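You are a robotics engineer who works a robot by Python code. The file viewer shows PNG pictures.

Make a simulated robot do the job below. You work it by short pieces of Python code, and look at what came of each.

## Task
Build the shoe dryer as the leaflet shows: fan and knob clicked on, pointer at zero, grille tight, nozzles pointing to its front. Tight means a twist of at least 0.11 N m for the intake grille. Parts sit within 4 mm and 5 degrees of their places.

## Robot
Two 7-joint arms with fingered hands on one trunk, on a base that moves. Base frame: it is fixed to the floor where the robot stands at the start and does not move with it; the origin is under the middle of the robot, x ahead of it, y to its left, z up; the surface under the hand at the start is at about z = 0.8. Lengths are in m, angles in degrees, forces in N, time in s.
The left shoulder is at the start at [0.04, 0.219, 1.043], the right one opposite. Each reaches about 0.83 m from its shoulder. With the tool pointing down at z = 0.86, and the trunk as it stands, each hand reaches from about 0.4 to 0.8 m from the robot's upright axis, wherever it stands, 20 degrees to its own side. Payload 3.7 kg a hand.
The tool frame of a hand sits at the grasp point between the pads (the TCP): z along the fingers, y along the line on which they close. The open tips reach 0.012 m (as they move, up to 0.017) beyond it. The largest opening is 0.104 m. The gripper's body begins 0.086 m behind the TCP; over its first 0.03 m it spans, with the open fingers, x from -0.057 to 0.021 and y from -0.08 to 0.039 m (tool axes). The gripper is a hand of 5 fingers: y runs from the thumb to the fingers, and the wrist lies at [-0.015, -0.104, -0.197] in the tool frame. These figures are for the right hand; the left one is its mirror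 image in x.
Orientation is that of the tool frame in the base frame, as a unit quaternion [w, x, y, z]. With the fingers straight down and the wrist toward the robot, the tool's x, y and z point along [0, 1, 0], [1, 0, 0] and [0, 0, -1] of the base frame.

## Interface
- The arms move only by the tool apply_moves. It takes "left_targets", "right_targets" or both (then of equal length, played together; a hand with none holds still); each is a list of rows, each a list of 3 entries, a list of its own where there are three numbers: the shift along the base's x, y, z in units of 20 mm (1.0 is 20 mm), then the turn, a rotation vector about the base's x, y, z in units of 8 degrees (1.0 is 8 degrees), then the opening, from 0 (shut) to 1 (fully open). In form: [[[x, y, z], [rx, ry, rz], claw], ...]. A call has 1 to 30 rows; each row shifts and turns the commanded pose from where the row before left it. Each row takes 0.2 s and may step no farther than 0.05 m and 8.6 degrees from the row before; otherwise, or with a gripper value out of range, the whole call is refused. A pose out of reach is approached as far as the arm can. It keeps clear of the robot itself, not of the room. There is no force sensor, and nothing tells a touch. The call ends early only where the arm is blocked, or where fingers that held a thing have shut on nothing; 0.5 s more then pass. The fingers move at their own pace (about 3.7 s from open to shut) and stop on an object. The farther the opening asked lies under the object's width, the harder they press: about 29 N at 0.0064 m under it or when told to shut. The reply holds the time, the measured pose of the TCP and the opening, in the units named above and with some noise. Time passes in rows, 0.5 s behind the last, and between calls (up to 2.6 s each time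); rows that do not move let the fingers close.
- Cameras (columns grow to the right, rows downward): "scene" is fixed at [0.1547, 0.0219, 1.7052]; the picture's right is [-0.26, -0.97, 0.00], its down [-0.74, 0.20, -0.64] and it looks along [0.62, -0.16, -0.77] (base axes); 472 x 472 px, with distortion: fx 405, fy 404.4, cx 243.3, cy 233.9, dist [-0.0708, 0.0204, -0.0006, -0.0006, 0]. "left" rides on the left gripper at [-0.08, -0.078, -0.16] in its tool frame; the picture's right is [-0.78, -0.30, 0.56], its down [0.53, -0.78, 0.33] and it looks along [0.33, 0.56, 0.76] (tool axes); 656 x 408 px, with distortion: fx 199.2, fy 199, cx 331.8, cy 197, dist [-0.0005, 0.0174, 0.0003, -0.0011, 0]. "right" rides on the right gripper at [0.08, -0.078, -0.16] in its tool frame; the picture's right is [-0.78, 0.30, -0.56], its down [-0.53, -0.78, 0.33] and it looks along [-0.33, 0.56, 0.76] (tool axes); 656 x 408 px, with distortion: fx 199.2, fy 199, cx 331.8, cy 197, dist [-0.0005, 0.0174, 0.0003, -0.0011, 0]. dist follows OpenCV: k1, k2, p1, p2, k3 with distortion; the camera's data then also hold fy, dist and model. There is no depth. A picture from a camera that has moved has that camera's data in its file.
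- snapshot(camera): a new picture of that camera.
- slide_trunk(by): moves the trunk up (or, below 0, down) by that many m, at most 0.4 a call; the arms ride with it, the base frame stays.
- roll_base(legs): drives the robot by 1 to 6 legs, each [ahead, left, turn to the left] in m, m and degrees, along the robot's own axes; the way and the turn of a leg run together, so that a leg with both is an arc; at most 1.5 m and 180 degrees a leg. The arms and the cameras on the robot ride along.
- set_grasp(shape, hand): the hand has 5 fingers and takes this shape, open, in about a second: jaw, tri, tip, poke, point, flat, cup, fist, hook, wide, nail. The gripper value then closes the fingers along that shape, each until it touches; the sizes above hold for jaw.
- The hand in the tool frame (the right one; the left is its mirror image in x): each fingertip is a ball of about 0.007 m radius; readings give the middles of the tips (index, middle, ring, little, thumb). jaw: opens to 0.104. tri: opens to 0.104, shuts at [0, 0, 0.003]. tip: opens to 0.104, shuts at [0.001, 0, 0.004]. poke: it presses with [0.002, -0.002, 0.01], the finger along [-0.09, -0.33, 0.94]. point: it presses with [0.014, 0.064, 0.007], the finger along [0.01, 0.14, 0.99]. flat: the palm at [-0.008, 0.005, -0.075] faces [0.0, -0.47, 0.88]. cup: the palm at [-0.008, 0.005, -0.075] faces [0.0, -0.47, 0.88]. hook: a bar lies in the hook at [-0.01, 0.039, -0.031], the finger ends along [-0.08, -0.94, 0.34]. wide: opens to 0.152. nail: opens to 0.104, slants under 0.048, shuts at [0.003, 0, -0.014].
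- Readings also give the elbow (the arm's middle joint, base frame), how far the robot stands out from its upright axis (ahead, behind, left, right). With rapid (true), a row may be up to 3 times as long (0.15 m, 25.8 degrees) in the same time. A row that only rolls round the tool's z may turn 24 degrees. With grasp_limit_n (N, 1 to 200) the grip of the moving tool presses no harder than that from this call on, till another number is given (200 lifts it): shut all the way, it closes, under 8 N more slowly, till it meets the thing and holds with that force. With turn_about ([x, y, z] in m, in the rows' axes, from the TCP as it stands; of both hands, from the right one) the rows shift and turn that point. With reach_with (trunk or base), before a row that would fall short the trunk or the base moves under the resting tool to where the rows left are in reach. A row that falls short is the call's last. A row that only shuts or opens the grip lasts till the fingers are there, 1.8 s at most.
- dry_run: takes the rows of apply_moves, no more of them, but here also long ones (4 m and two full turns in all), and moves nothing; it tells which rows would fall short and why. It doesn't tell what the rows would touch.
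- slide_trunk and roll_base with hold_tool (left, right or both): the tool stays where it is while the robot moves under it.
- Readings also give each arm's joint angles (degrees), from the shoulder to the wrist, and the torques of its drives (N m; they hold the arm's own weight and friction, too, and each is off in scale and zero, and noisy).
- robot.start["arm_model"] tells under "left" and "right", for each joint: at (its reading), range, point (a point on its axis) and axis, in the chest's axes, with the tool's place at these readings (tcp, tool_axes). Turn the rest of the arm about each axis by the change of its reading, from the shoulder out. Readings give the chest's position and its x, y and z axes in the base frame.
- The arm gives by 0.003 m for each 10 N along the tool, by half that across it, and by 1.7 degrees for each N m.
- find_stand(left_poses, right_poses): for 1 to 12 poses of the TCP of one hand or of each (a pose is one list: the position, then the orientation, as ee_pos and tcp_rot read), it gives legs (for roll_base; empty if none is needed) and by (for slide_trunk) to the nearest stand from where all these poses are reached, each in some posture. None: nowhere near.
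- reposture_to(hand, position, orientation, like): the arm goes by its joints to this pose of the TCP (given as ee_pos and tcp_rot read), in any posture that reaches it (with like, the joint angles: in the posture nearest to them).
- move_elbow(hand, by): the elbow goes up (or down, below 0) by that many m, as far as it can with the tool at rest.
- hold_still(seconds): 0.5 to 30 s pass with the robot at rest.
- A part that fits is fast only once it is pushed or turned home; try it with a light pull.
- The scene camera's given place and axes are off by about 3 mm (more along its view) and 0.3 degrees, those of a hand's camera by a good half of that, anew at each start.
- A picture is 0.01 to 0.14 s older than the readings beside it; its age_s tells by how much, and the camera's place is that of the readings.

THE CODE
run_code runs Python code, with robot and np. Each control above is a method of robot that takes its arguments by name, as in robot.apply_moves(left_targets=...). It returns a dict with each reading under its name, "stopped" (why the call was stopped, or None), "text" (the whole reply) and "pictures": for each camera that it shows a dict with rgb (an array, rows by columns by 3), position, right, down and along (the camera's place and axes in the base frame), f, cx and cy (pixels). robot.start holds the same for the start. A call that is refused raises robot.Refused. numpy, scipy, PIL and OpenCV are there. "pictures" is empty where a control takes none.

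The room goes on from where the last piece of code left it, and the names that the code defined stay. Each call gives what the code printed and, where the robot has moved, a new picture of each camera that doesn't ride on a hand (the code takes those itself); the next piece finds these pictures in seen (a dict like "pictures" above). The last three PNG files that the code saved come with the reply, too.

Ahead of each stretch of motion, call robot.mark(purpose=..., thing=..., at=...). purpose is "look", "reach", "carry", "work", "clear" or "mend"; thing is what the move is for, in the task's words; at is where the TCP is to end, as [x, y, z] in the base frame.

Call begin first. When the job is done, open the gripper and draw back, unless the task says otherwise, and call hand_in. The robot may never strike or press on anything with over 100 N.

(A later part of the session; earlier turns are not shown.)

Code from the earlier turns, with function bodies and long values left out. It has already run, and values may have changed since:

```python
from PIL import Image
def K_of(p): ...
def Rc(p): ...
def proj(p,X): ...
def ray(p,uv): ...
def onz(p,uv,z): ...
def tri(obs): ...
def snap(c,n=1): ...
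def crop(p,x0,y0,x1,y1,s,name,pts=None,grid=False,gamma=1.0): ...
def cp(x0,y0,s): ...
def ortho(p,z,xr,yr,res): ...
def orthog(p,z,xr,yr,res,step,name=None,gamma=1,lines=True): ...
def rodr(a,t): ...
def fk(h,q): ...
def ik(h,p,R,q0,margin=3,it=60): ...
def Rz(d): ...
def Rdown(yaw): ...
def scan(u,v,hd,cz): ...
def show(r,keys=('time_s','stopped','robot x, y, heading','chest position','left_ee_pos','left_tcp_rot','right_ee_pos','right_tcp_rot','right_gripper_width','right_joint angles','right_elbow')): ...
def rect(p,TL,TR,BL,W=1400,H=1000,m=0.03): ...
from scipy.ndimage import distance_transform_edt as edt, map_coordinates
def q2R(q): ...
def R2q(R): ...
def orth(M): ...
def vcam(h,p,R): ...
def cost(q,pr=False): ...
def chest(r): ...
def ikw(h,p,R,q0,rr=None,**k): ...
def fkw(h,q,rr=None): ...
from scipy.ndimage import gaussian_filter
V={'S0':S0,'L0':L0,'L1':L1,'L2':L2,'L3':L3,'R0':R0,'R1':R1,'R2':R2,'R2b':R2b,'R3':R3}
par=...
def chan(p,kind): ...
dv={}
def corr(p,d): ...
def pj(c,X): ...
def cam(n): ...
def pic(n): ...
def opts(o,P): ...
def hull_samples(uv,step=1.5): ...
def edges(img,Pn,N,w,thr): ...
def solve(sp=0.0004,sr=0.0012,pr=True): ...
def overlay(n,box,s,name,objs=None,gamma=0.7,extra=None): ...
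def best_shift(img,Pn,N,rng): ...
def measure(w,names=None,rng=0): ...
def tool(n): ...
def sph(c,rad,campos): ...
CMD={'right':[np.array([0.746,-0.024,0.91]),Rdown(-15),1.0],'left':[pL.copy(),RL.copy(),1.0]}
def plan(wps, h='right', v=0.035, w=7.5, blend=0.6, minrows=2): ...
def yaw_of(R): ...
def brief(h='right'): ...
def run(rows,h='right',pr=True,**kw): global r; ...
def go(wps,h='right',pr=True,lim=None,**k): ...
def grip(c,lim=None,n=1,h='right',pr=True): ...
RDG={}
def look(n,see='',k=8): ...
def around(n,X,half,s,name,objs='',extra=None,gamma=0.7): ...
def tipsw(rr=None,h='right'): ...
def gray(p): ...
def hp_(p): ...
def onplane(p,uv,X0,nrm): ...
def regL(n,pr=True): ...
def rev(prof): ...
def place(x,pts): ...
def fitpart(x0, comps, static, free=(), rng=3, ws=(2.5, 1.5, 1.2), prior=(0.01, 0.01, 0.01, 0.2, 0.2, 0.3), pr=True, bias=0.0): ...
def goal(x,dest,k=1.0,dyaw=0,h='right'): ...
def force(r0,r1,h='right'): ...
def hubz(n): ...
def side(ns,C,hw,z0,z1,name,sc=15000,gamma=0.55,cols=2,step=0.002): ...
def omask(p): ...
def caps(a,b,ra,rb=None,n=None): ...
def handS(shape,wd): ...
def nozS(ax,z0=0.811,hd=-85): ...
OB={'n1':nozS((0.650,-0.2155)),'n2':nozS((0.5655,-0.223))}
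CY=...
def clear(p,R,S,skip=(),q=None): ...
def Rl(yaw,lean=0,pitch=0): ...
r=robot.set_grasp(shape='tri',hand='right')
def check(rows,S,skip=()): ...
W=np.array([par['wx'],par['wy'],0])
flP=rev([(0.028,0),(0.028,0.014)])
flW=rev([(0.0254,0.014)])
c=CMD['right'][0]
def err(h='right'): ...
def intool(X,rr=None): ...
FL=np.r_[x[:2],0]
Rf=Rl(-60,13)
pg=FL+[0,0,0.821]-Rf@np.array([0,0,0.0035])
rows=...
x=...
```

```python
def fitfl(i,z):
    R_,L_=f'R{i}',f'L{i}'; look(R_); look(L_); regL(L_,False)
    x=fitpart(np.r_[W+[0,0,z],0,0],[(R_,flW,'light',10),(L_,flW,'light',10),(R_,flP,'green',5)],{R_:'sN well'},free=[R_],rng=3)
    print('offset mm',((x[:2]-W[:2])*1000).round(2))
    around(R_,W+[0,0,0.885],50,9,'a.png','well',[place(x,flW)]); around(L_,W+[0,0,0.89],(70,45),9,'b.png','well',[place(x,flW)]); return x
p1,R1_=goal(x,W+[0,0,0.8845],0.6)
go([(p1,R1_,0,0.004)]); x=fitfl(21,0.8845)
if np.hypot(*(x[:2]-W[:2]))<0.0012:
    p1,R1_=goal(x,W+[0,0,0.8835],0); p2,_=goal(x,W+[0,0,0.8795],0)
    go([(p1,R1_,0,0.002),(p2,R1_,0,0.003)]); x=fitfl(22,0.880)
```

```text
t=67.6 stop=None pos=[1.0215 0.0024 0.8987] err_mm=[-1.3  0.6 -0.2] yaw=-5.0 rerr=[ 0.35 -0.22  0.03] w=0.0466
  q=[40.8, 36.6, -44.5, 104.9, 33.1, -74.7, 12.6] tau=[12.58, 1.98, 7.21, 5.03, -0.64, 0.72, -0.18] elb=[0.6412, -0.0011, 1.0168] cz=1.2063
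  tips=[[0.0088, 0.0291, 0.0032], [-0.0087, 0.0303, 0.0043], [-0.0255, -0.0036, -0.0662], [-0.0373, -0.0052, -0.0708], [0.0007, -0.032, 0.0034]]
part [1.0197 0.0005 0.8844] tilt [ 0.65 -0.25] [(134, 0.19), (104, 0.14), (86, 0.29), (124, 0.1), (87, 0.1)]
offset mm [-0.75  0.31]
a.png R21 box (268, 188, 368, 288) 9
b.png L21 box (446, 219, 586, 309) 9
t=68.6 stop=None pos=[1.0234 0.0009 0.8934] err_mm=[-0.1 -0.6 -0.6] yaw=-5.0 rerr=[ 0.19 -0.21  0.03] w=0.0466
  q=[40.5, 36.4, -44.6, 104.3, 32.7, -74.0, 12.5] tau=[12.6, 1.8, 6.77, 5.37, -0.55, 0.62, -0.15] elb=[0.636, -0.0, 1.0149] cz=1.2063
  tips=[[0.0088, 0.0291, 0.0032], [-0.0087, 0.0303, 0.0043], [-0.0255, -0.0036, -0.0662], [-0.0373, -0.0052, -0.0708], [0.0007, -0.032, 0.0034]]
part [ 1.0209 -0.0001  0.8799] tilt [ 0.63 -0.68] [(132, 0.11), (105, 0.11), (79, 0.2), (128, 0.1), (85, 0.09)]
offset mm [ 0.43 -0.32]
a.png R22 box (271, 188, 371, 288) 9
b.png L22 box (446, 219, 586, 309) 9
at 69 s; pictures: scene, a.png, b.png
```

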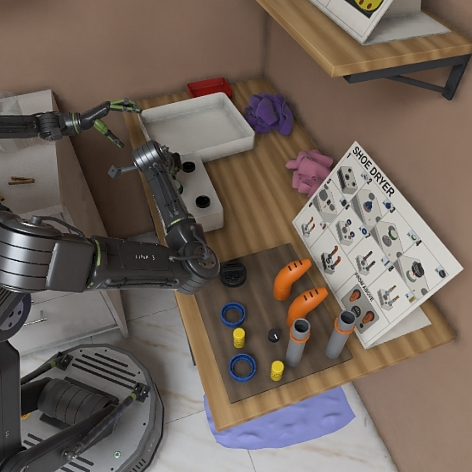

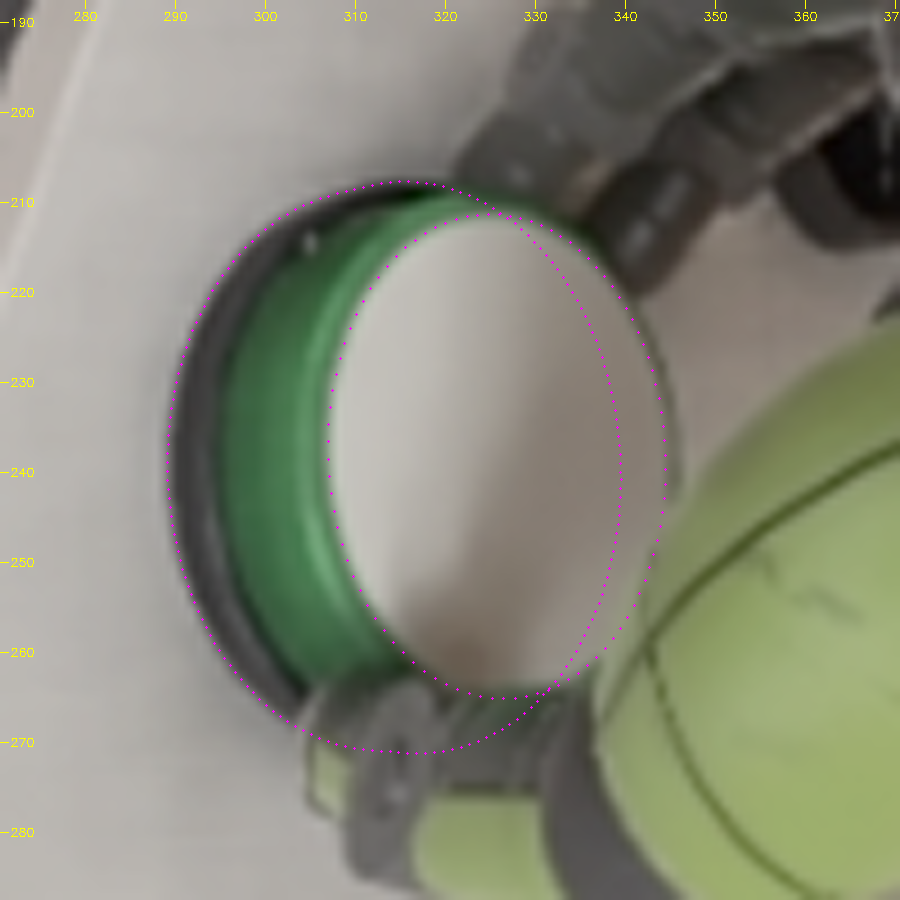

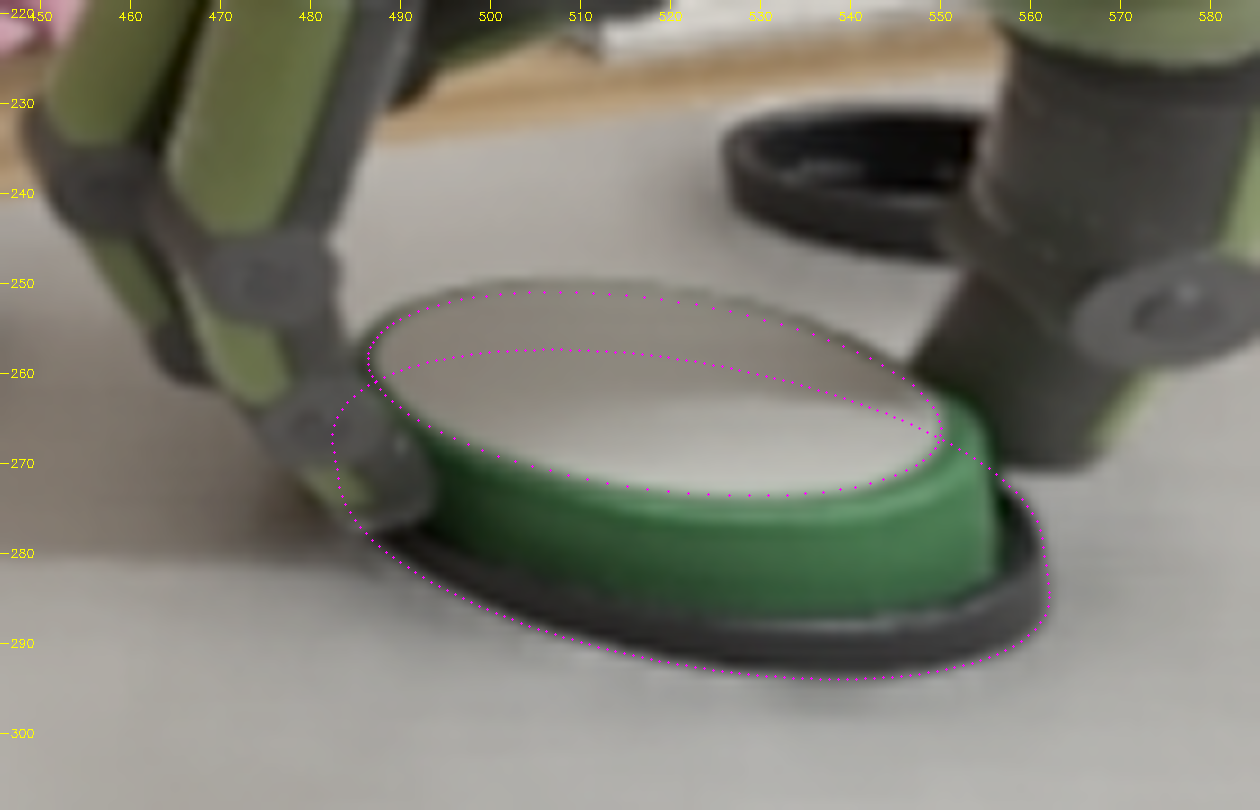

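```python
c=CMD['right'][0].copy()
run([[[0,0,-0.05],[0,0,0],0],[[0,0,0],[0,0,0],0.64]],pr=False)
robot.mark(purpose='clear',thing='filter',at=[c[0],c[1],0.925])
go([([c[0],c[1],0.925],None,0.64,0.015)]); x=fitfl(23,0.8765)
pr_=pic('R14'); g14=cp(85,265,7)
for z in (0.843,0.845,0.847): 
    X=onz(pr_,[g14(310,755),g14(1000,292),g14(1033,380),g14(352,880)],z); print(z,X.mean(0),np.linalg.norm(X[0]-X[1]),np.linalg.norm(X[1]-X[2]),np.degrees(np.arctan2(*(X[0]+X[3]-X[1]-X[2])[1::-1])))
print(par['gx'],par['gy'])
```

```text
t=71.3 stop=None pos=[1.0242 0.001  0.9258] err_mm=[ 0.7 -0.5  0.8] yaw=-5.0 rerr=[ 0.35 -0.22  0.03] w=0.0675
  q=[43.5, 36.5, -43.4, 106.3, 35.2, -78.4, 12.5] tau=[13.35, 2.67, 7.26, 5.06, -0.51, 0.6, -0.19] elb=[0.6459, -0.0053, 1.0284] cz=1.2063
  tips=[[0.0086, 0.0399, 0.0036], [-0.0092, 0.0397, 0.0043], [-0.025, -0.0064, -0.056], [-0.0371, -0.0086, -0.062], [-0.0002, -0.0419, 0.0033]]
part [1.0208 0.0007 0.8761] tilt [ 1.81 -0.13] [(134, 0.1), (128, 0.11), (84, 0.35), (120, 0.1), (120, 0.1)]
offset mm [0.34 0.47]
a.png R23 box (252, 190, 352, 290) 9
b.png L23 box (446, 219, 586, 309) 9
0.843 [ 0.7307 -0.1089  0.843 ] 0.05010533247512433 0.010134610573317153 82.64977882646744
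0.845 [ 0.7315 -0.1089  0.845 ] 0.049526142825039615 0.01001746013719107 82.64977882646747
0.847 [ 0.7322 -0.1088  0.847 ] 0.04894695317495491 0.009900309701064992 82.64977882646748
0.7315893780052163 -0.1089450496587893
at 71 s; pictures: scene, a.png, b.png
```

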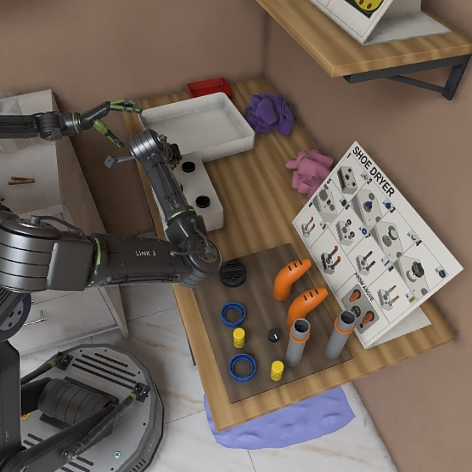

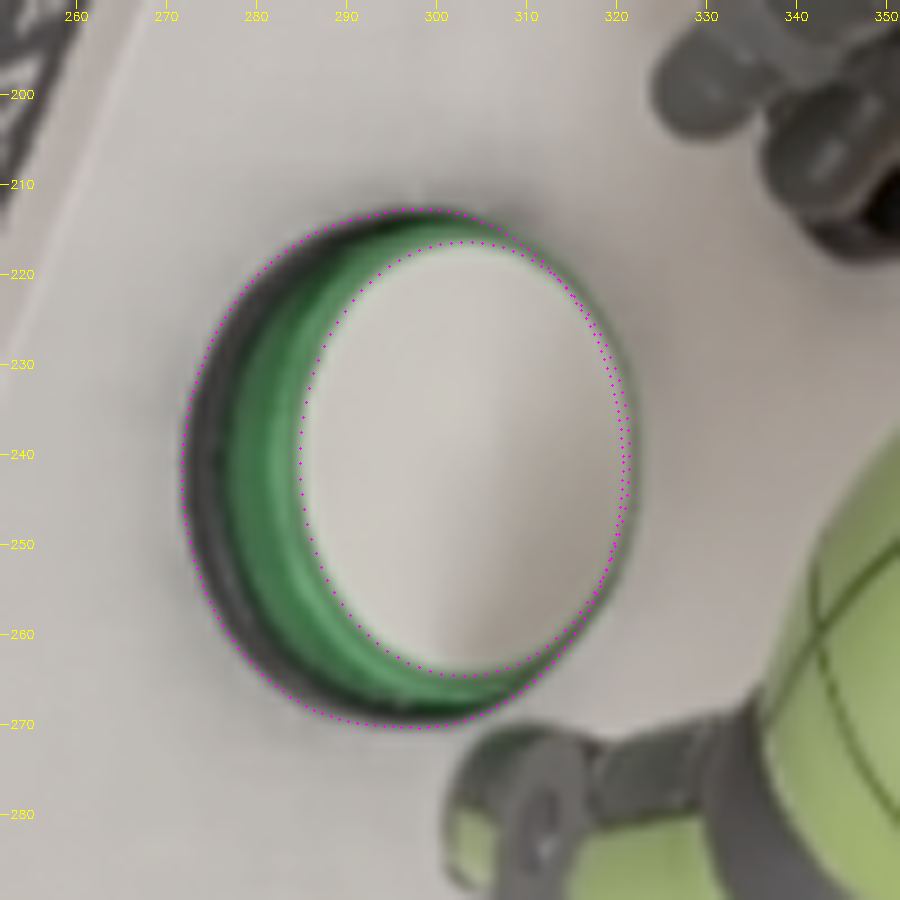

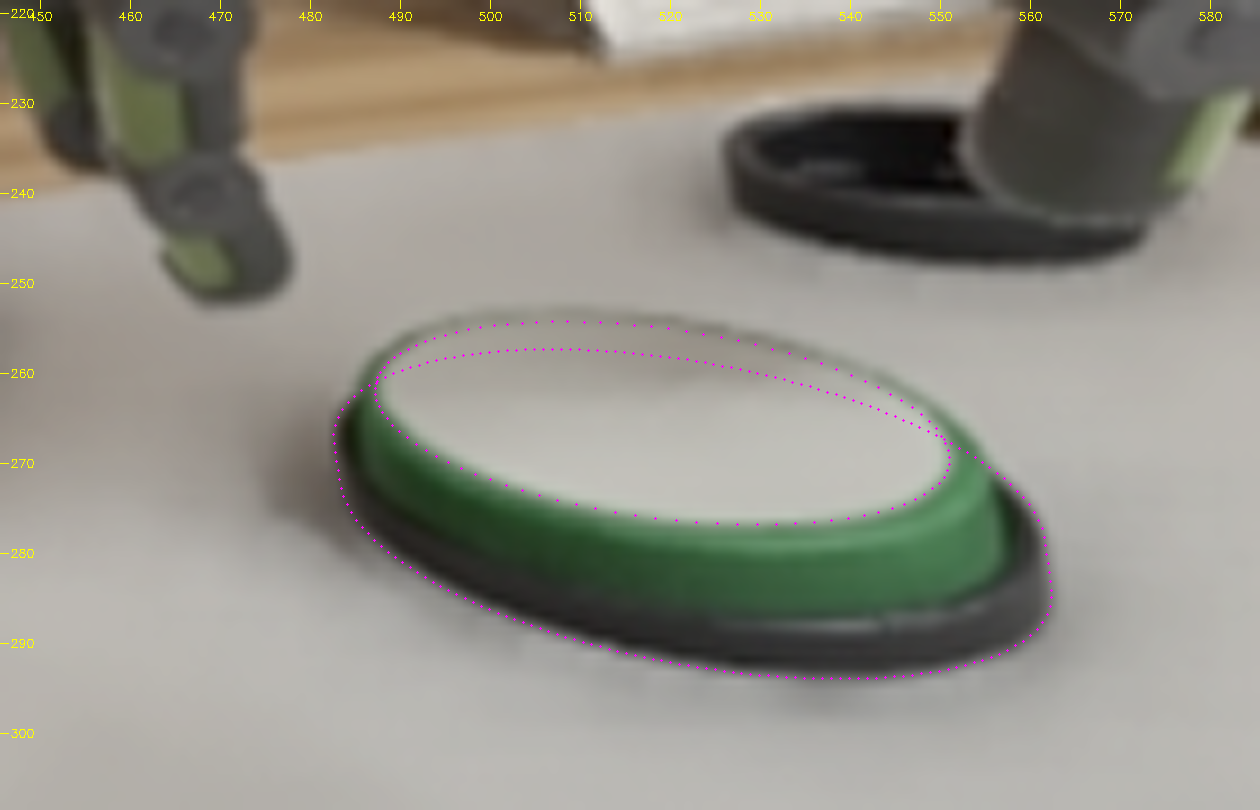

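```python
GP=np.array([par['gx'],par['gy'],0]); pg=GP+[0,0,0.8413]; yg=-7.35
gP=rev([(0.0354,0),(0.0354,0.0174)])
finT=np.array([[sx*0.025,sy*0.005,0.0342] for sx in(-1,1) for sy in(-1,1)]); finL=np.concatenate([np.linspace(finT[i],finT[j],20) for i,j in((0,1),(1,3),(3,2),(2,0))])
robot.mark(purpose='reach',thing='intake grille',at=pg.tolist())
rows=plan([([0.88,-0.05,0.935],Rl(-6,6),0.32),(pg+[0.01,0,0.06],yg,0.32),(pg+[0,0,0.024],yg,0.32,0.018)])
if check(rows,handS('tri',0.05),skip=('base','g','gfin'))>8:
    run(rows); look('R24')
    x=fitpart(np.r_[GP+[0,0,par['zm']],0,0],[('R24',gP,'dark',5)],{'R24':'sN sF r1'},free=['R24'],rng=12,prior=(0.05,0.05,1e-4,1e-3,1e-3)); print(intool(x[:3]))
    around('R24',GP+[0,0,0.83],70,7,'a.png','',[place(x,gP),place(np.r_[x,np.radians(82.65)],finL)],gamma=0.5)
```

```text
clearance ('r1', 57) end ('r1', 57) rows 13 q [  6. 100. -45. 109. 115. -15. -36.] 0.0
t=74.8 stop=None pos=[ 0.7314 -0.1089  0.8652] err_mm=[-0.2  0.  -0.1] yaw=-7.5 rerr=[-0.08  0.09 -0.19] w=0.0325
  q=[7.3, 100.0, -45.7, 109.7, 111.0, -15.4, -32.3] tau=[5.34, 9.52, 7.3, 1.01, 0.05, 0.68, -0.13] elb=[0.418, -0.0215, 1.2509] cz=1.2069
  tips=[[0.009, 0.0233, 0.0039], [-0.009, 0.0243, 0.0044], [-0.0256, -0.0077, -0.0556], [-0.0371, -0.0086, -0.062], [-0.0003, -0.0242, 0.004]]
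part [ 0.7316 -0.1086  0.8108] tilt [-0. -0.] [(148, 0.1), (88, 0.1), (72, 0.1), (192, 0.2)]
[0.0004 0.0002 0.0544]
a.png R24 box (241, 171, 381, 311) 7
at 75 s; pictures: scene, a.png
```

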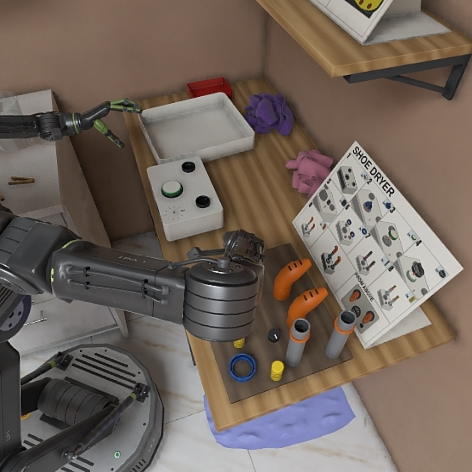

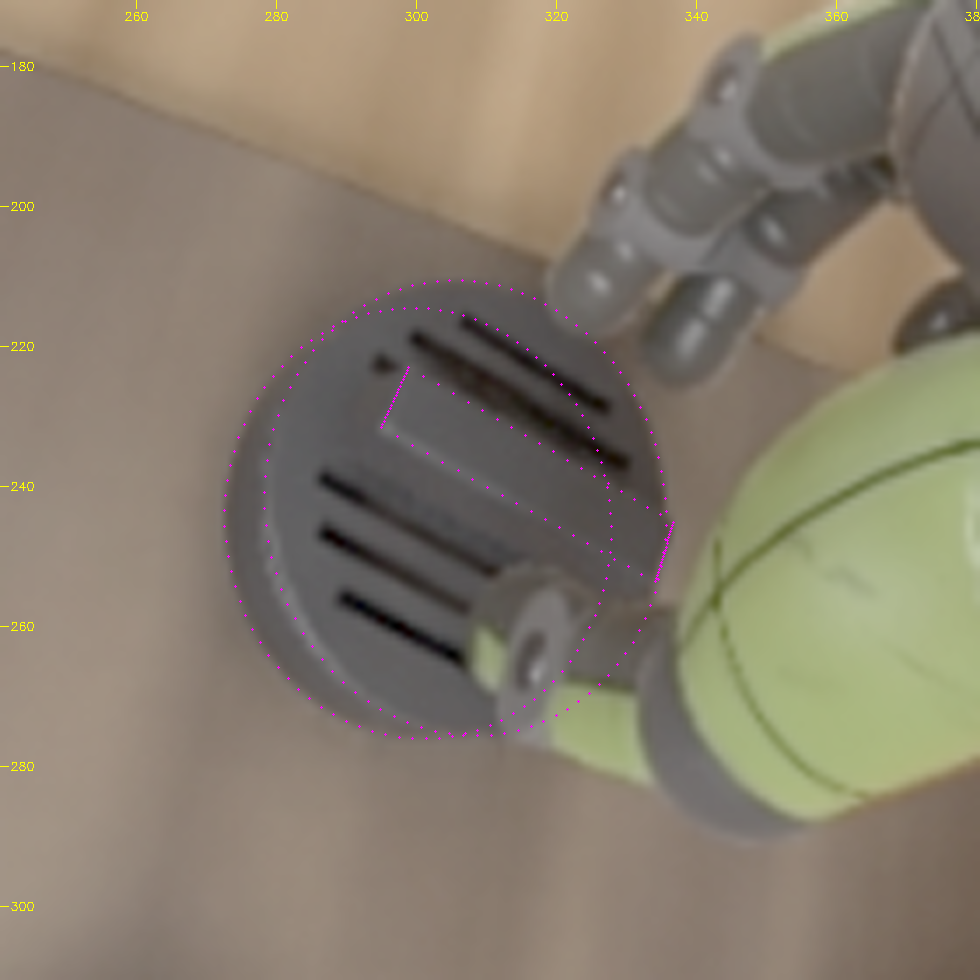

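```python
go([(pg,yg,0.32,0.008)])
if np.abs(err()).max()<0.002:
    grip(0,lim=20); look('R25',k=4); around('R25',GP+[0,0,0.83],60,8,'a.png','',[place(x,gP),place(np.r_[x,np.radians(82.65)],finL)],gamma=0.5)
    rows=plan([(pg+[0.002,0,0.025],yg,0,0.012),(pg+[0.10,0.04,0.10],yg+5,0),(W+[-0.015,-0.005,0.945],85,0),(W+[0,0,0.927],90,0,0.015)])
    check(rows,handS('tri',0.012),skip=('base','g','gfin'))
    print(robot.dry_run(right_targets=rows+[[[0,0,-1],[0,0,0],0]]+[[[0,0,0],[0,0,-50/8],0]]*4)['text'])
```

```text
t=76.1 stop=None pos=[ 0.7318 -0.1081  0.8414] err_mm=[0.2 0.8 0.1] yaw=-7.5 rerr=[-0.08  0.09 -0.19] w=0.0323
  q=[5.8, 96.2, -45.8, 107.2, 107.7, -14.7, -31.9] tau=[4.57, 9.36, 6.88, 0.92, 0.02, 0.38, -0.14] elb=[0.4178, -0.0173, 1.2273] cz=1.2069
  tips=[[0.009, 0.0233, 0.0039], [-0.009, 0.0243, 0.0044], [-0.0256, -0.0077, -0.0556], [-0.0371, -0.0086, -0.062], [-0.0003, -0.0242, 0.004]]
t=78.0 stop=None pos=[ 0.7325 -0.1088  0.8402] err_mm=[ 0.9  0.1 -1.1] yaw=-7.5 rerr=[-0.16  0.01 -0.19] w=0.0095
  q=[5.7, 96.1, -45.7, 107.1, 107.6, -14.7, -31.8] tau=[5.38, 9.71, 6.07, 1.36, 0.24, 0.52, -0.19] elb=[0.4178, -0.0173, 1.2273] cz=1.2069
  tips=[[0.0085, 0.0118, 0.0032], [-0.0093, 0.0102, 0.0036], [-0.0252, -0.0081, -0.0603], [-0.0358, -0.0073, -0.0655], [0.0002, -0.0085, 0.0022]]
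a.png R25 box (263, 175, 383, 295) 8
clearance ('r1', 60) end ('r1', 248) rows 21 q [  68.   22.  -52.   48.   91. -106. -101.] 0.0001
every row is in reach
right fingertips at the last pose, as now bent (base frame): [[1.023, -0.014, 0.903], [1.007, -0.007, 0.902], [0.999, 0.017, 0.966], [0.989, 0.02, 0.972], [1.023, 0.009, 0.904]]
at 78 s; pictures: scene, a.png
```

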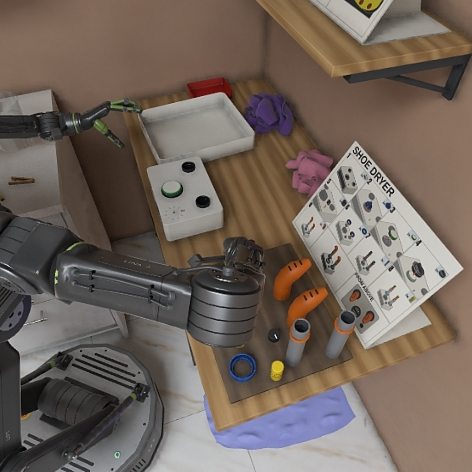

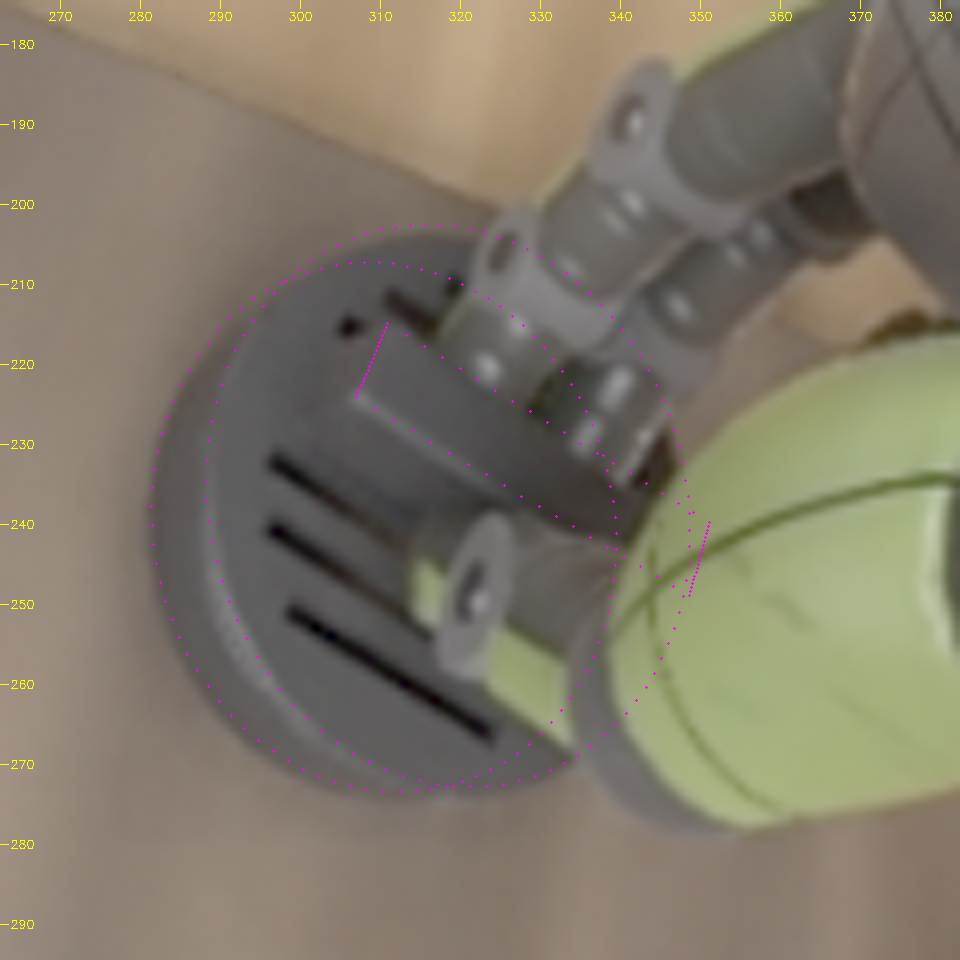

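```python
robot.mark(purpose='carry',thing='intake grille',at=[W[0],W[1],0.911])
go([(pg+[0.002,0,0.025],yg,0,0.012),(pg+[0.10,0.04,0.10],yg+5,0),(W+[-0.015,-0.005,0.945],72,0),(W+[0,0,0.926],75,0,0.015)])
for k in('g','gfin'): CY.pop(k)
look('R26'); look('L26'); regL('L26')
x=fitpart(np.r_[W+[0,0,0.8965],0,0],[('R26',gP,'dark',20),('L26',gP,'dark',20)],{'R26':'sF'},free=['R26'],rng=4)
print((x[:2]-W[:2])*1000,dv['R26'])
around('R26',W+[0,0,0.89],80,6,'a.png','well sF sN',[place(x,gP)])
around('L26',W+[0,0,0.905],(70,50),9,'b.png','well',[place(x,gP)])
```

```text
t=83.2 stop=None pos=[ 1.0205 -0.0003  0.9246] err_mm=[ 0.  -0.5 -1.4] yaw=74.7 rerr=[ 0.08 -0.24 -0.29] w=0.0086
  q=[61.5, 27.0, -45.1, 59.6, 89.7, -98.7, -84.1] tau=[16.53, 1.55, 6.35, 4.79, 1.14, -0.09, -0.2] elb=[0.7313, -0.0089, 1.0827] cz=1.2072
  tips=[[0.0085, 0.0118, 0.0032], [-0.0093, 0.0102, 0.0036], [-0.0252, -0.004, -0.0655], [-0.0368, -0.0051, -0.0718], [-0.0018, -0.01, 0.0024]]
regL L26 30 label resid px [-0.3925 -0.182 ] [-0.76  0.38 -0.2 ] [ 0.024  0.002 -0.042]
part [1.0208 0.0016 0.8954] tilt [-0.87  0.49] [(86, 0.15), (60, 0.2), (114, 0.1)]
[0.35   1.3641] [-0.     -0.0004  0.0006  0.0026 -0.0005 -0.0001]
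a.png R26 box (230, 163, 390, 323) 6
b.png L26 box (445, 202, 585, 302) 9
at 83 s; pictures: scene, a.png, b.png
```

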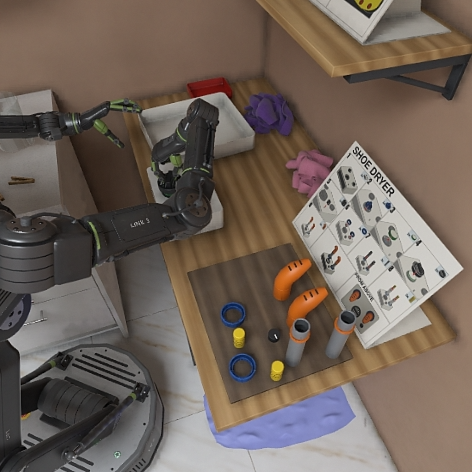

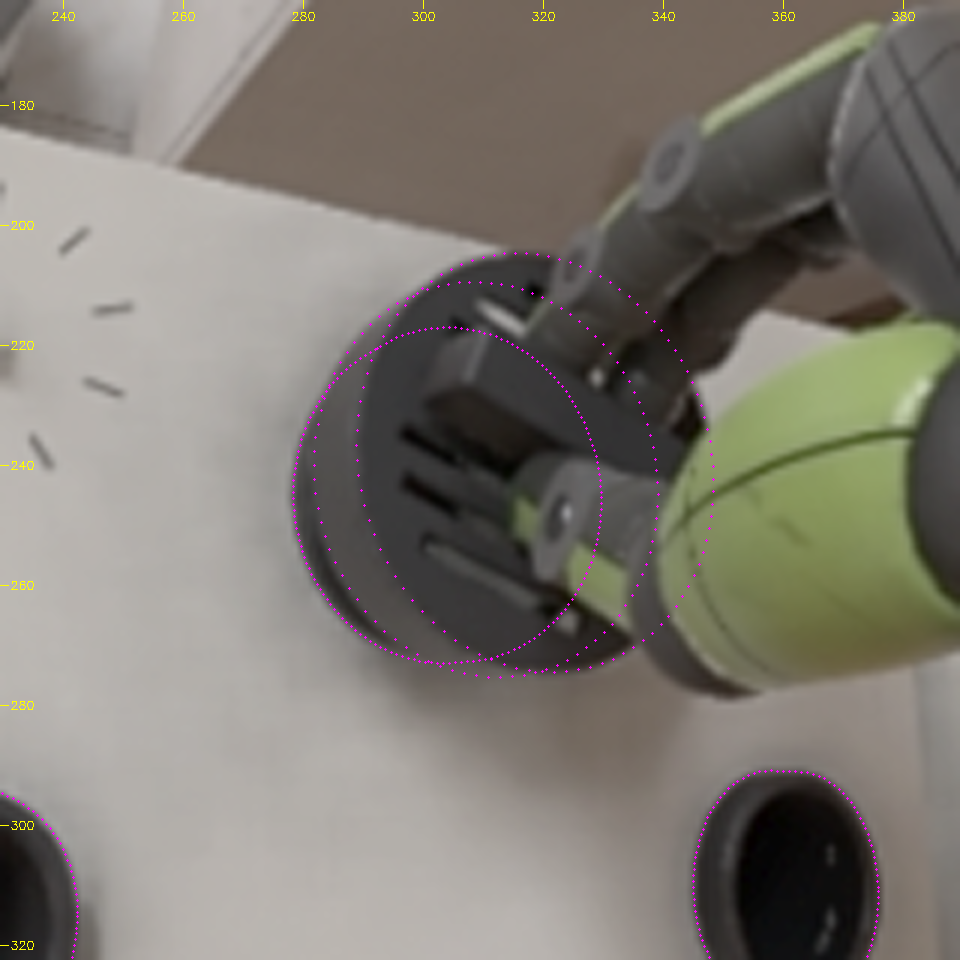

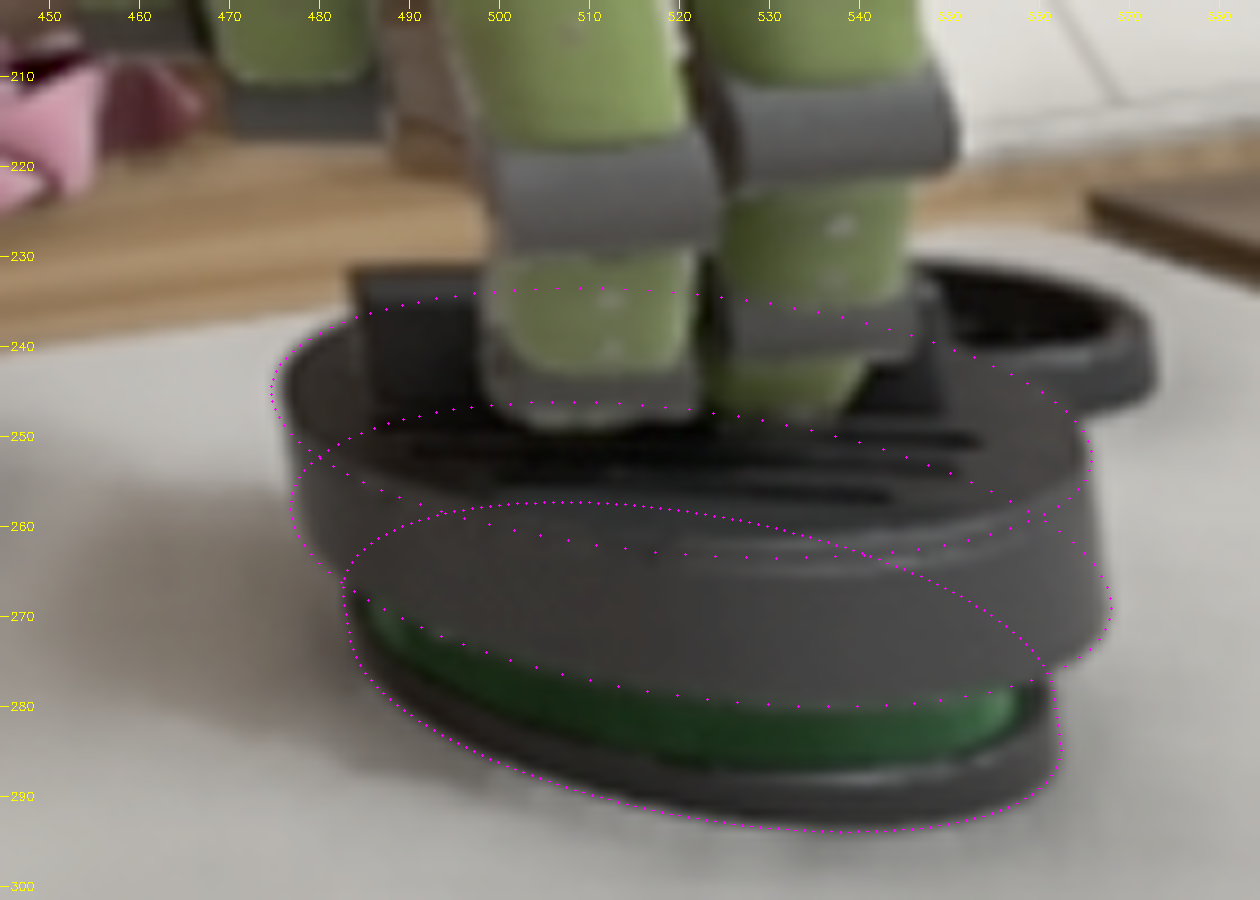

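```python
def fitg(i,z,st='sF sN',pics=True):
    R_,L_=f'R{i}',f'L{i}'; look(R_); look(L_); regL(L_)
    x=fitpart(np.r_[W+[0,0,z],0,0],[(R_,gP,'dark',20),(L_,gP,'dark',20)],{R_:st},free=[R_],rng=3)
    print('offset mm',((x[:2]-W[:2])*1000).round(2))
    if pics: around(R_,W+[0,0,0.89],70,7,'a.png',st,[place(x,gP)]); around(L_,W+[0,0,0.895],(70,50),9,'b.png','sF',[place(x,gP)])
    return x
r0=r
p1,R1_=goal(x,W+[0,0,0.891],0.5); p2,_=goal(x,W+[0,0,0.8795],0.5)
go([(p1,R1_,0,0.004),(p2,R1_,0,0.003)]); print(force(r0,r)); x=fitg(27,0.881)
```

```text
t=84.7 stop=None pos=[ 1.0208 -0.0021  0.9105] err_mm=[ 0.8 -0.7  0.4] yaw=74.7 rerr=[ 0.22 -0.07 -0.29] w=0.0091
  q=[60.5, 26.6, -45.0, 57.8, 89.3, -97.7, -86.2] tau=[14.38, 1.48, 4.85, 4.59, 1.01, -0.33, -0.12] elb=[0.7328, -0.0036, 1.0777] cz=1.2072
  tips=[[0.0085, 0.0118, 0.0032], [-0.0093, 0.0102, 0.0036], [-0.0252, -0.004, -0.0655], [-0.0368, -0.0051, -0.0718], [-0.0018, -0.01, 0.0024]]
[-1.1  1.6 -3.6]
regL L27 37 label resid px [-0.3329 -0.0833] [-0.71  0.38  0.07] [ 0.016  0.014 -0.046]
part [ 1.0204 -0.0004  0.8807] tilt [-3.01  2.14] [(114, 0.11), (137, 0.12), (116, 0.1), (147, 0.3)]
offset mm [-0.05 -0.66]
a.png R27 box (247, 169, 387, 309) 7
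b.png L27 box (446, 210, 586, 310) 9
at 85 s; pictures: scene, a.png, b.png
```

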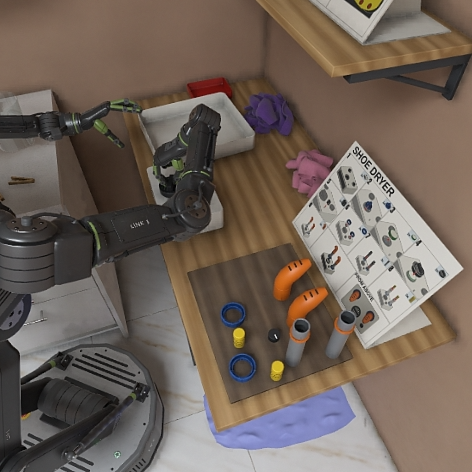

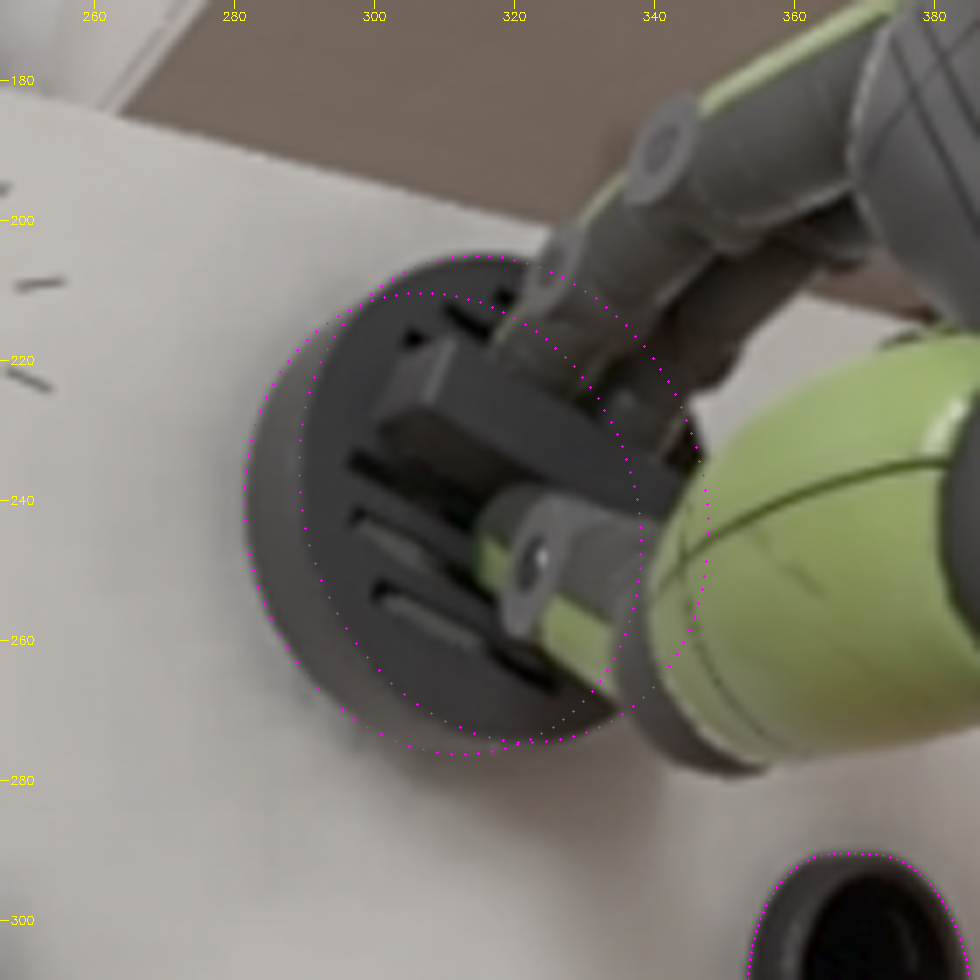

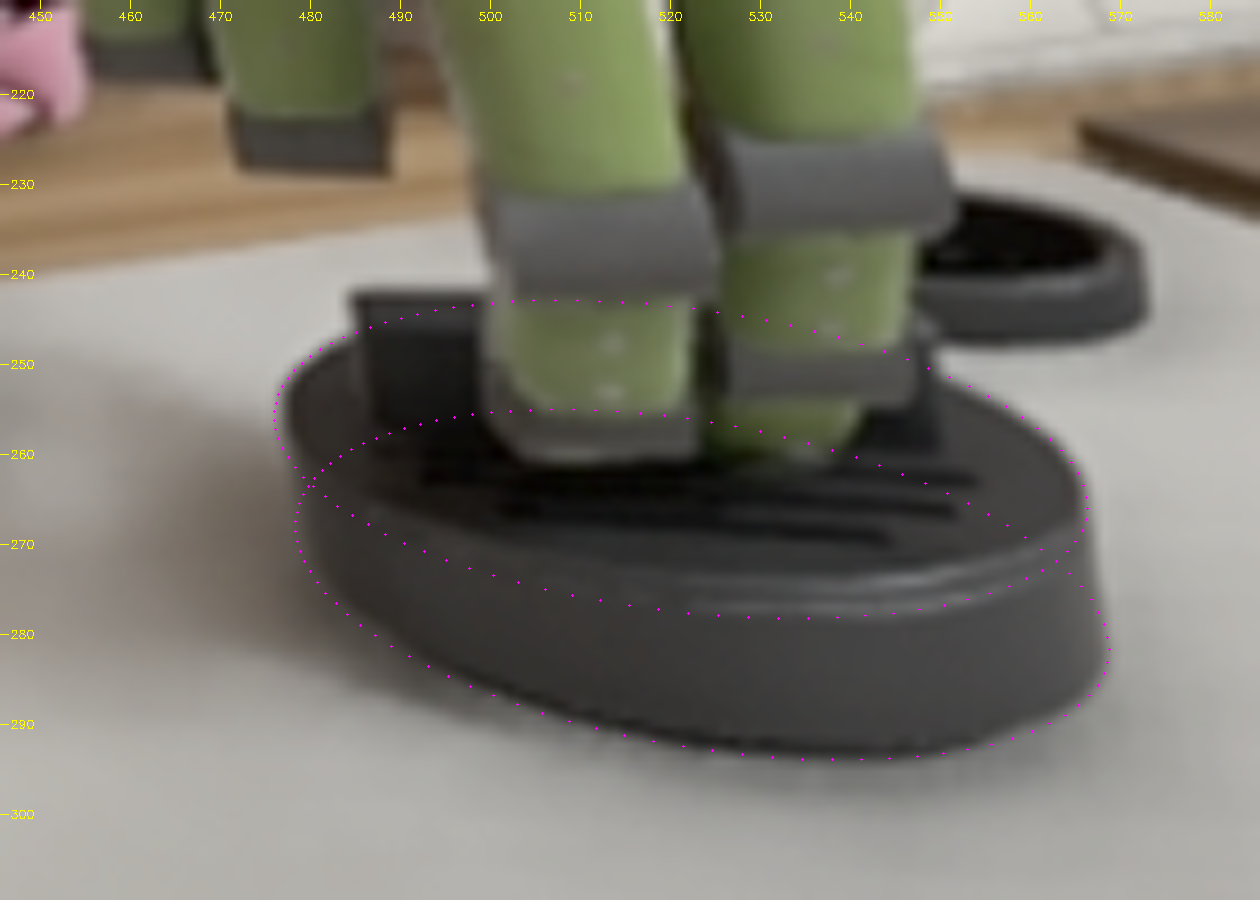

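```python
def screw(deg,dz,C,c=0,step=8.0):
    n=max(2,int(np.ceil(abs(deg)/step))+1); f=np.r_[0.5,np.ones(n-2),0.5]; f/=f.sum(); p=CMD['right'][0].copy(); rows=[]
    for a in f:
        q=C+Rz(deg*a)@(p-C)+[0,0,dz*a]; rows.append([((q-p)/0.02).tolist(),[0,0,deg*a/8],c]); p=q
    return rows
X=onz(pic('R14'),[g14(*u) for u in [(388,384),(797,163),(305,522),(884,187),(264,638),(939,226),(434,895),(994,468),(568,886),(951,578)]],par['zm']+par['gh'])
SL=((X-GP)@Rz(82.65))[:,:2]; print(SL)
def slityaw(n,z,guess,C=None):
    C=W if C is None else C; g=np.log(V[n]['rgbf'].mean(2)+8); best=[]
    a,b=np.meshgrid(np.linspace(0.000,0.019,40),np.linspace(-0.028,-0.0135,50)); ok=np.hypot(a,b)<0.0305
    for d in np.arange(-30,30,0.25):
        Xp=C+[0,0,z+0.0174]+np.c_[a.ravel(),b.ravel(),0*a.ravel()]@Rz(guess+d+90).T*[1,1,1]
        Xp=C+[0,0,z+0.0174]+a.reshape(-1,1)*Rdown(guess+d)[:,0]+b.reshape(-1,1)*Rdown(guess+d)[:,1]
        I=map_coordinates(g,pj(cam(n),Xp).T[::-1],order=1).reshape(a.shape); m=(I*ok).sum(1)/ok.sum(1); best.append((m.var(),d))
    return guess+max(best)[1]
def top(ns,z,C,hw,name,gamma=0.5,res=0.0002):
    N=int(2*hw/res)-1; Image.fromarray(np.hstack([orthog(pic(n),z,(C[0]-hw,C[0]+hw),(C[1]-hw,C[1]+hw),res,0.01,gamma=gamma)[:N,:N] for n in ns])).save(name)
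def inhand(ns,name,box=(275,195,355,285),s=6,gamma=0.5):
    Image.fromarray(np.hstack([crop(V[n],*box,s,name,grid=10,gamma=gamma) for n in ns])).save(name)
robot.mark(purpose='work',thing='intake grille',at=[W[0],W[1],0.906])
run(screw(-90,-0.002,W)); x=fitg(28,0.8805,'sN',False)
side(['L26','L27','L28'],W,0.045,0.85,0.935,'b.png',sc=5500,cols=3,step=0.005)
inhand(['R26','R27','R28'],'a.png')
```

```text
[[ 0.0155 -0.0237]
 [-0.0158 -0.0238]
 [ 0.0222 -0.0166]
 [-0.0221 -0.0168]
 [ 0.0259 -0.0098]
 [-0.0255 -0.0097]
 [ 0.0225  0.0172]
 [-0.0223  0.0175]
 [ 0.0159  0.0243]
 [-0.0155  0.0246]]
t=87.9 stop=None pos=[1.0199 0.0012 0.909 ] err_mm=[1.  0.5 0.9] yaw=-15.3 rerr=[-0.23 -0.65 -0.27] w=0.0087
  q=[40.1, 38.3, -39.8, 104.0, 40.5, -73.9, 22.8] tau=[10.39, 2.59, 4.33, 3.8, 0.27, -0.46, -0.22] elb=[0.6275, -0.0043, 1.0184] cz=1.207
  tips=[[0.0095, 0.0122, 0.0025], [-0.0082, 0.0119, 0.0031], [-0.0252, -0.004, -0.0655], [-0.0368, -0.0051, -0.0718], [-0.0001, -0.0095, 0.0017]]
regL L28 34 label resid px [-0.3037 -0.0935] [-0.82  0.49 -0.06] [ 0.037  0.026 -0.058]
part [1.0206 0.     0.8803] tilt [-2.04  1.4 ] [(152, 0.12), (140, 0.11), (126, 0.2)]
offset mm [ 0.15 -0.19]
at 88 s; pictures: scene, b.png, a.png
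```

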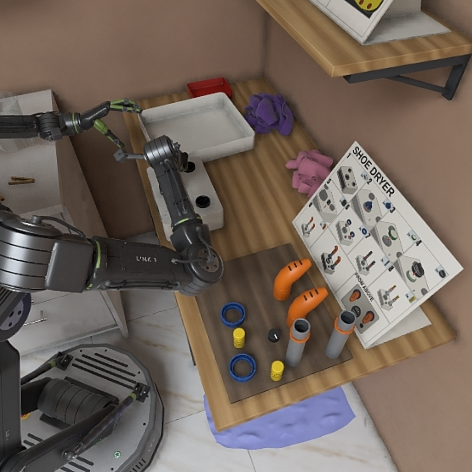

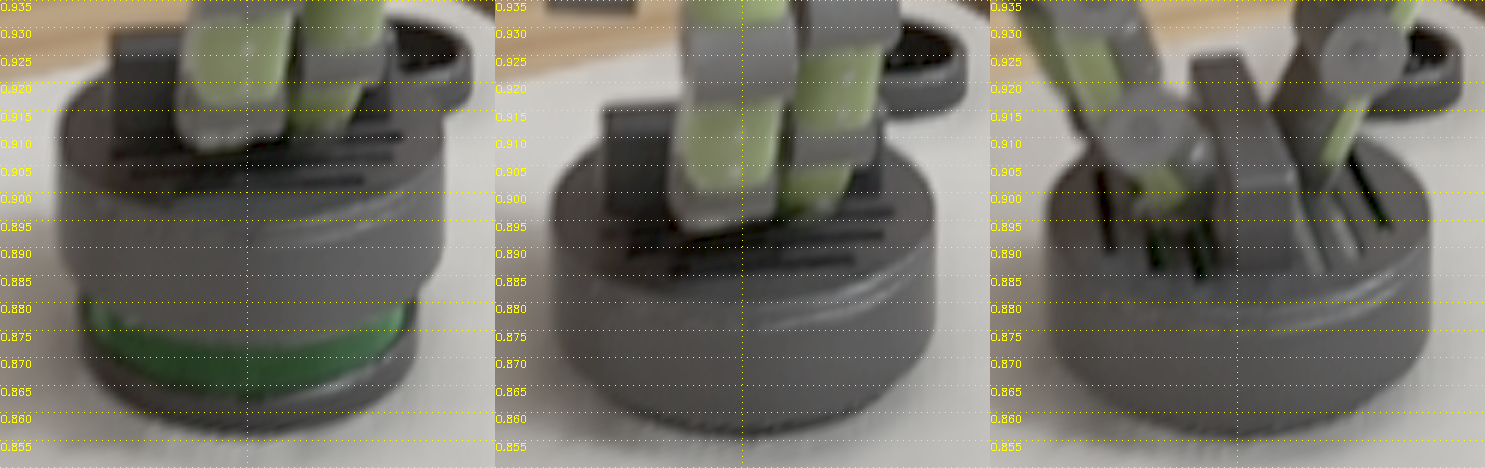

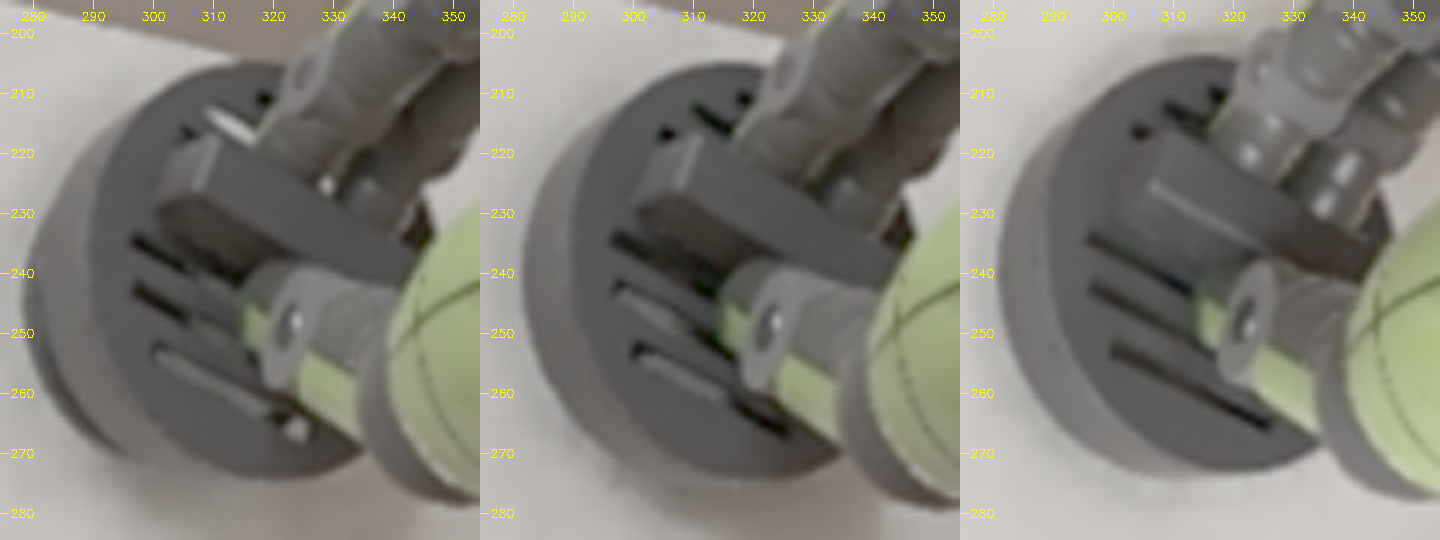

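```python
def gz(n,z):
    x=fitpart(np.r_[W+[0,0,z],0,0],[(n,gP,'dark',25,lambda P,N:(N[:,1]<-0.3)&((P[:,0]<484)|(P[:,0]>555)))],{},rng=0,prior=(1e-5,1e-5,0.02,1e-3,1e-3),pr=False)
    y=fitpart(np.r_[W+[0,0,z],0,0],[(n,gP,'dark',25,lambda P,N:(N[:,1]>0.3)&((P[:,0]<489)|(P[:,0]>561)))],{},rng=0,prior=(1e-5,1e-5,0.02,1e-3,1e-3),pr=False)
    return round(x[2],4),round(y[2],4)
def fitslit(n,z,yaw0):
    # grille's turn from its three thumb-side slits
    g=-np.log(V[n]['rgbf'].mean(2)+8); g=g-gaussian_filter(g,2.5)
    L_=np.concatenate([np.c_[np.linspace(a,b,30),np.full(30,y_)] for a,b,y_ in((0.012,0.024,-0.0099),(0.002,0.021,-0.017),(-0.013,0.014,-0.0241))])
    def sc(v):
        Rr=Rdown(v[0]); Xp=W+[0,0,z+0.0174]+L_[:,:1]*Rr[:,0]+(L_[:,1:]+v[1])*Rr[:,1]
        return np.abs(map_coordinates(g,pj(cam(n),Xp).T[::-1],order=1)).mean()
    b=max((sc((yaw0+d,o)),d,o) for d in np.arange(-10,40,0.5) for o in np.arange(-0.0015,0.0016,0.00025)); return yaw0+b[1]
def gstate(i,z):
    R_,L_=f'R{i}',f'L{i}'
    if R_ not in V: look(R_); look(L_); regL(L_)
    hy=yaw_of(q2R(RDG[R_]['right_tcp_rot'])); zz=gz(L_,z); gy_=fitslit(R_,np.mean(zz),hy); print(i,'z',zz,'hand yaw %.1f grille yaw %.1f lag %.1f'%(hy,gy_,gy_-hy)); return np.mean(zz),gy_
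gstate(27,0.881); gstate(28,0.881)
run(screw(-95,-0.0006,W)); gstate(29,0.88)
side(['L27','L28','L29'],W,0.045,0.85,0.935,'b.png',sc=5500,cols=3,step=0.005)
inhand(['R27','R28','R29'],'a.png')
```

```text
27 z (np.float64(0.8812), np.float64(0.8811)) hand yaw 74.7 grille yaw 74.2 lag -0.5
28 z (np.float64(0.8805), np.float64(0.8803)) hand yaw -15.3 grille yaw -13.8 lag 1.5
t=91.2 stop=None pos=[1.0216 0.0022 0.9088] err_mm=[0.5 0.4 1.3] yaw=-110.2 rerr=[-0.28 -0.27 -0.15] w=0.0094
  q=[71.1, 22.1, -80.4, 83.0, 43.5, -115.4, 128.6] tau=[12.28, 0.29, 5.62, 2.86, 0.52, -0.86, -0.31] elb=[0.7663, 0.0045, 1.1144] cz=1.2073
  tips=[[0.0093, 0.0128, 0.003], [-0.0082, 0.0119, 0.0031], [-0.0252, -0.004, -0.0655], [-0.0368, -0.0051, -0.0718], [0.0011, -0.0084, 0.0017]]
regL L29 18 label resid px [-0.2359  0.097 ] [-1.13  0.33 -0.61] [ 0.032  0.008 -0.049]
29 z (np.float64(0.8798), np.float64(0.8796)) hand yaw -110.2 grille yaw -111.7 lag -1.5
at 91 s; pictures: scene, b.png, a.png
```

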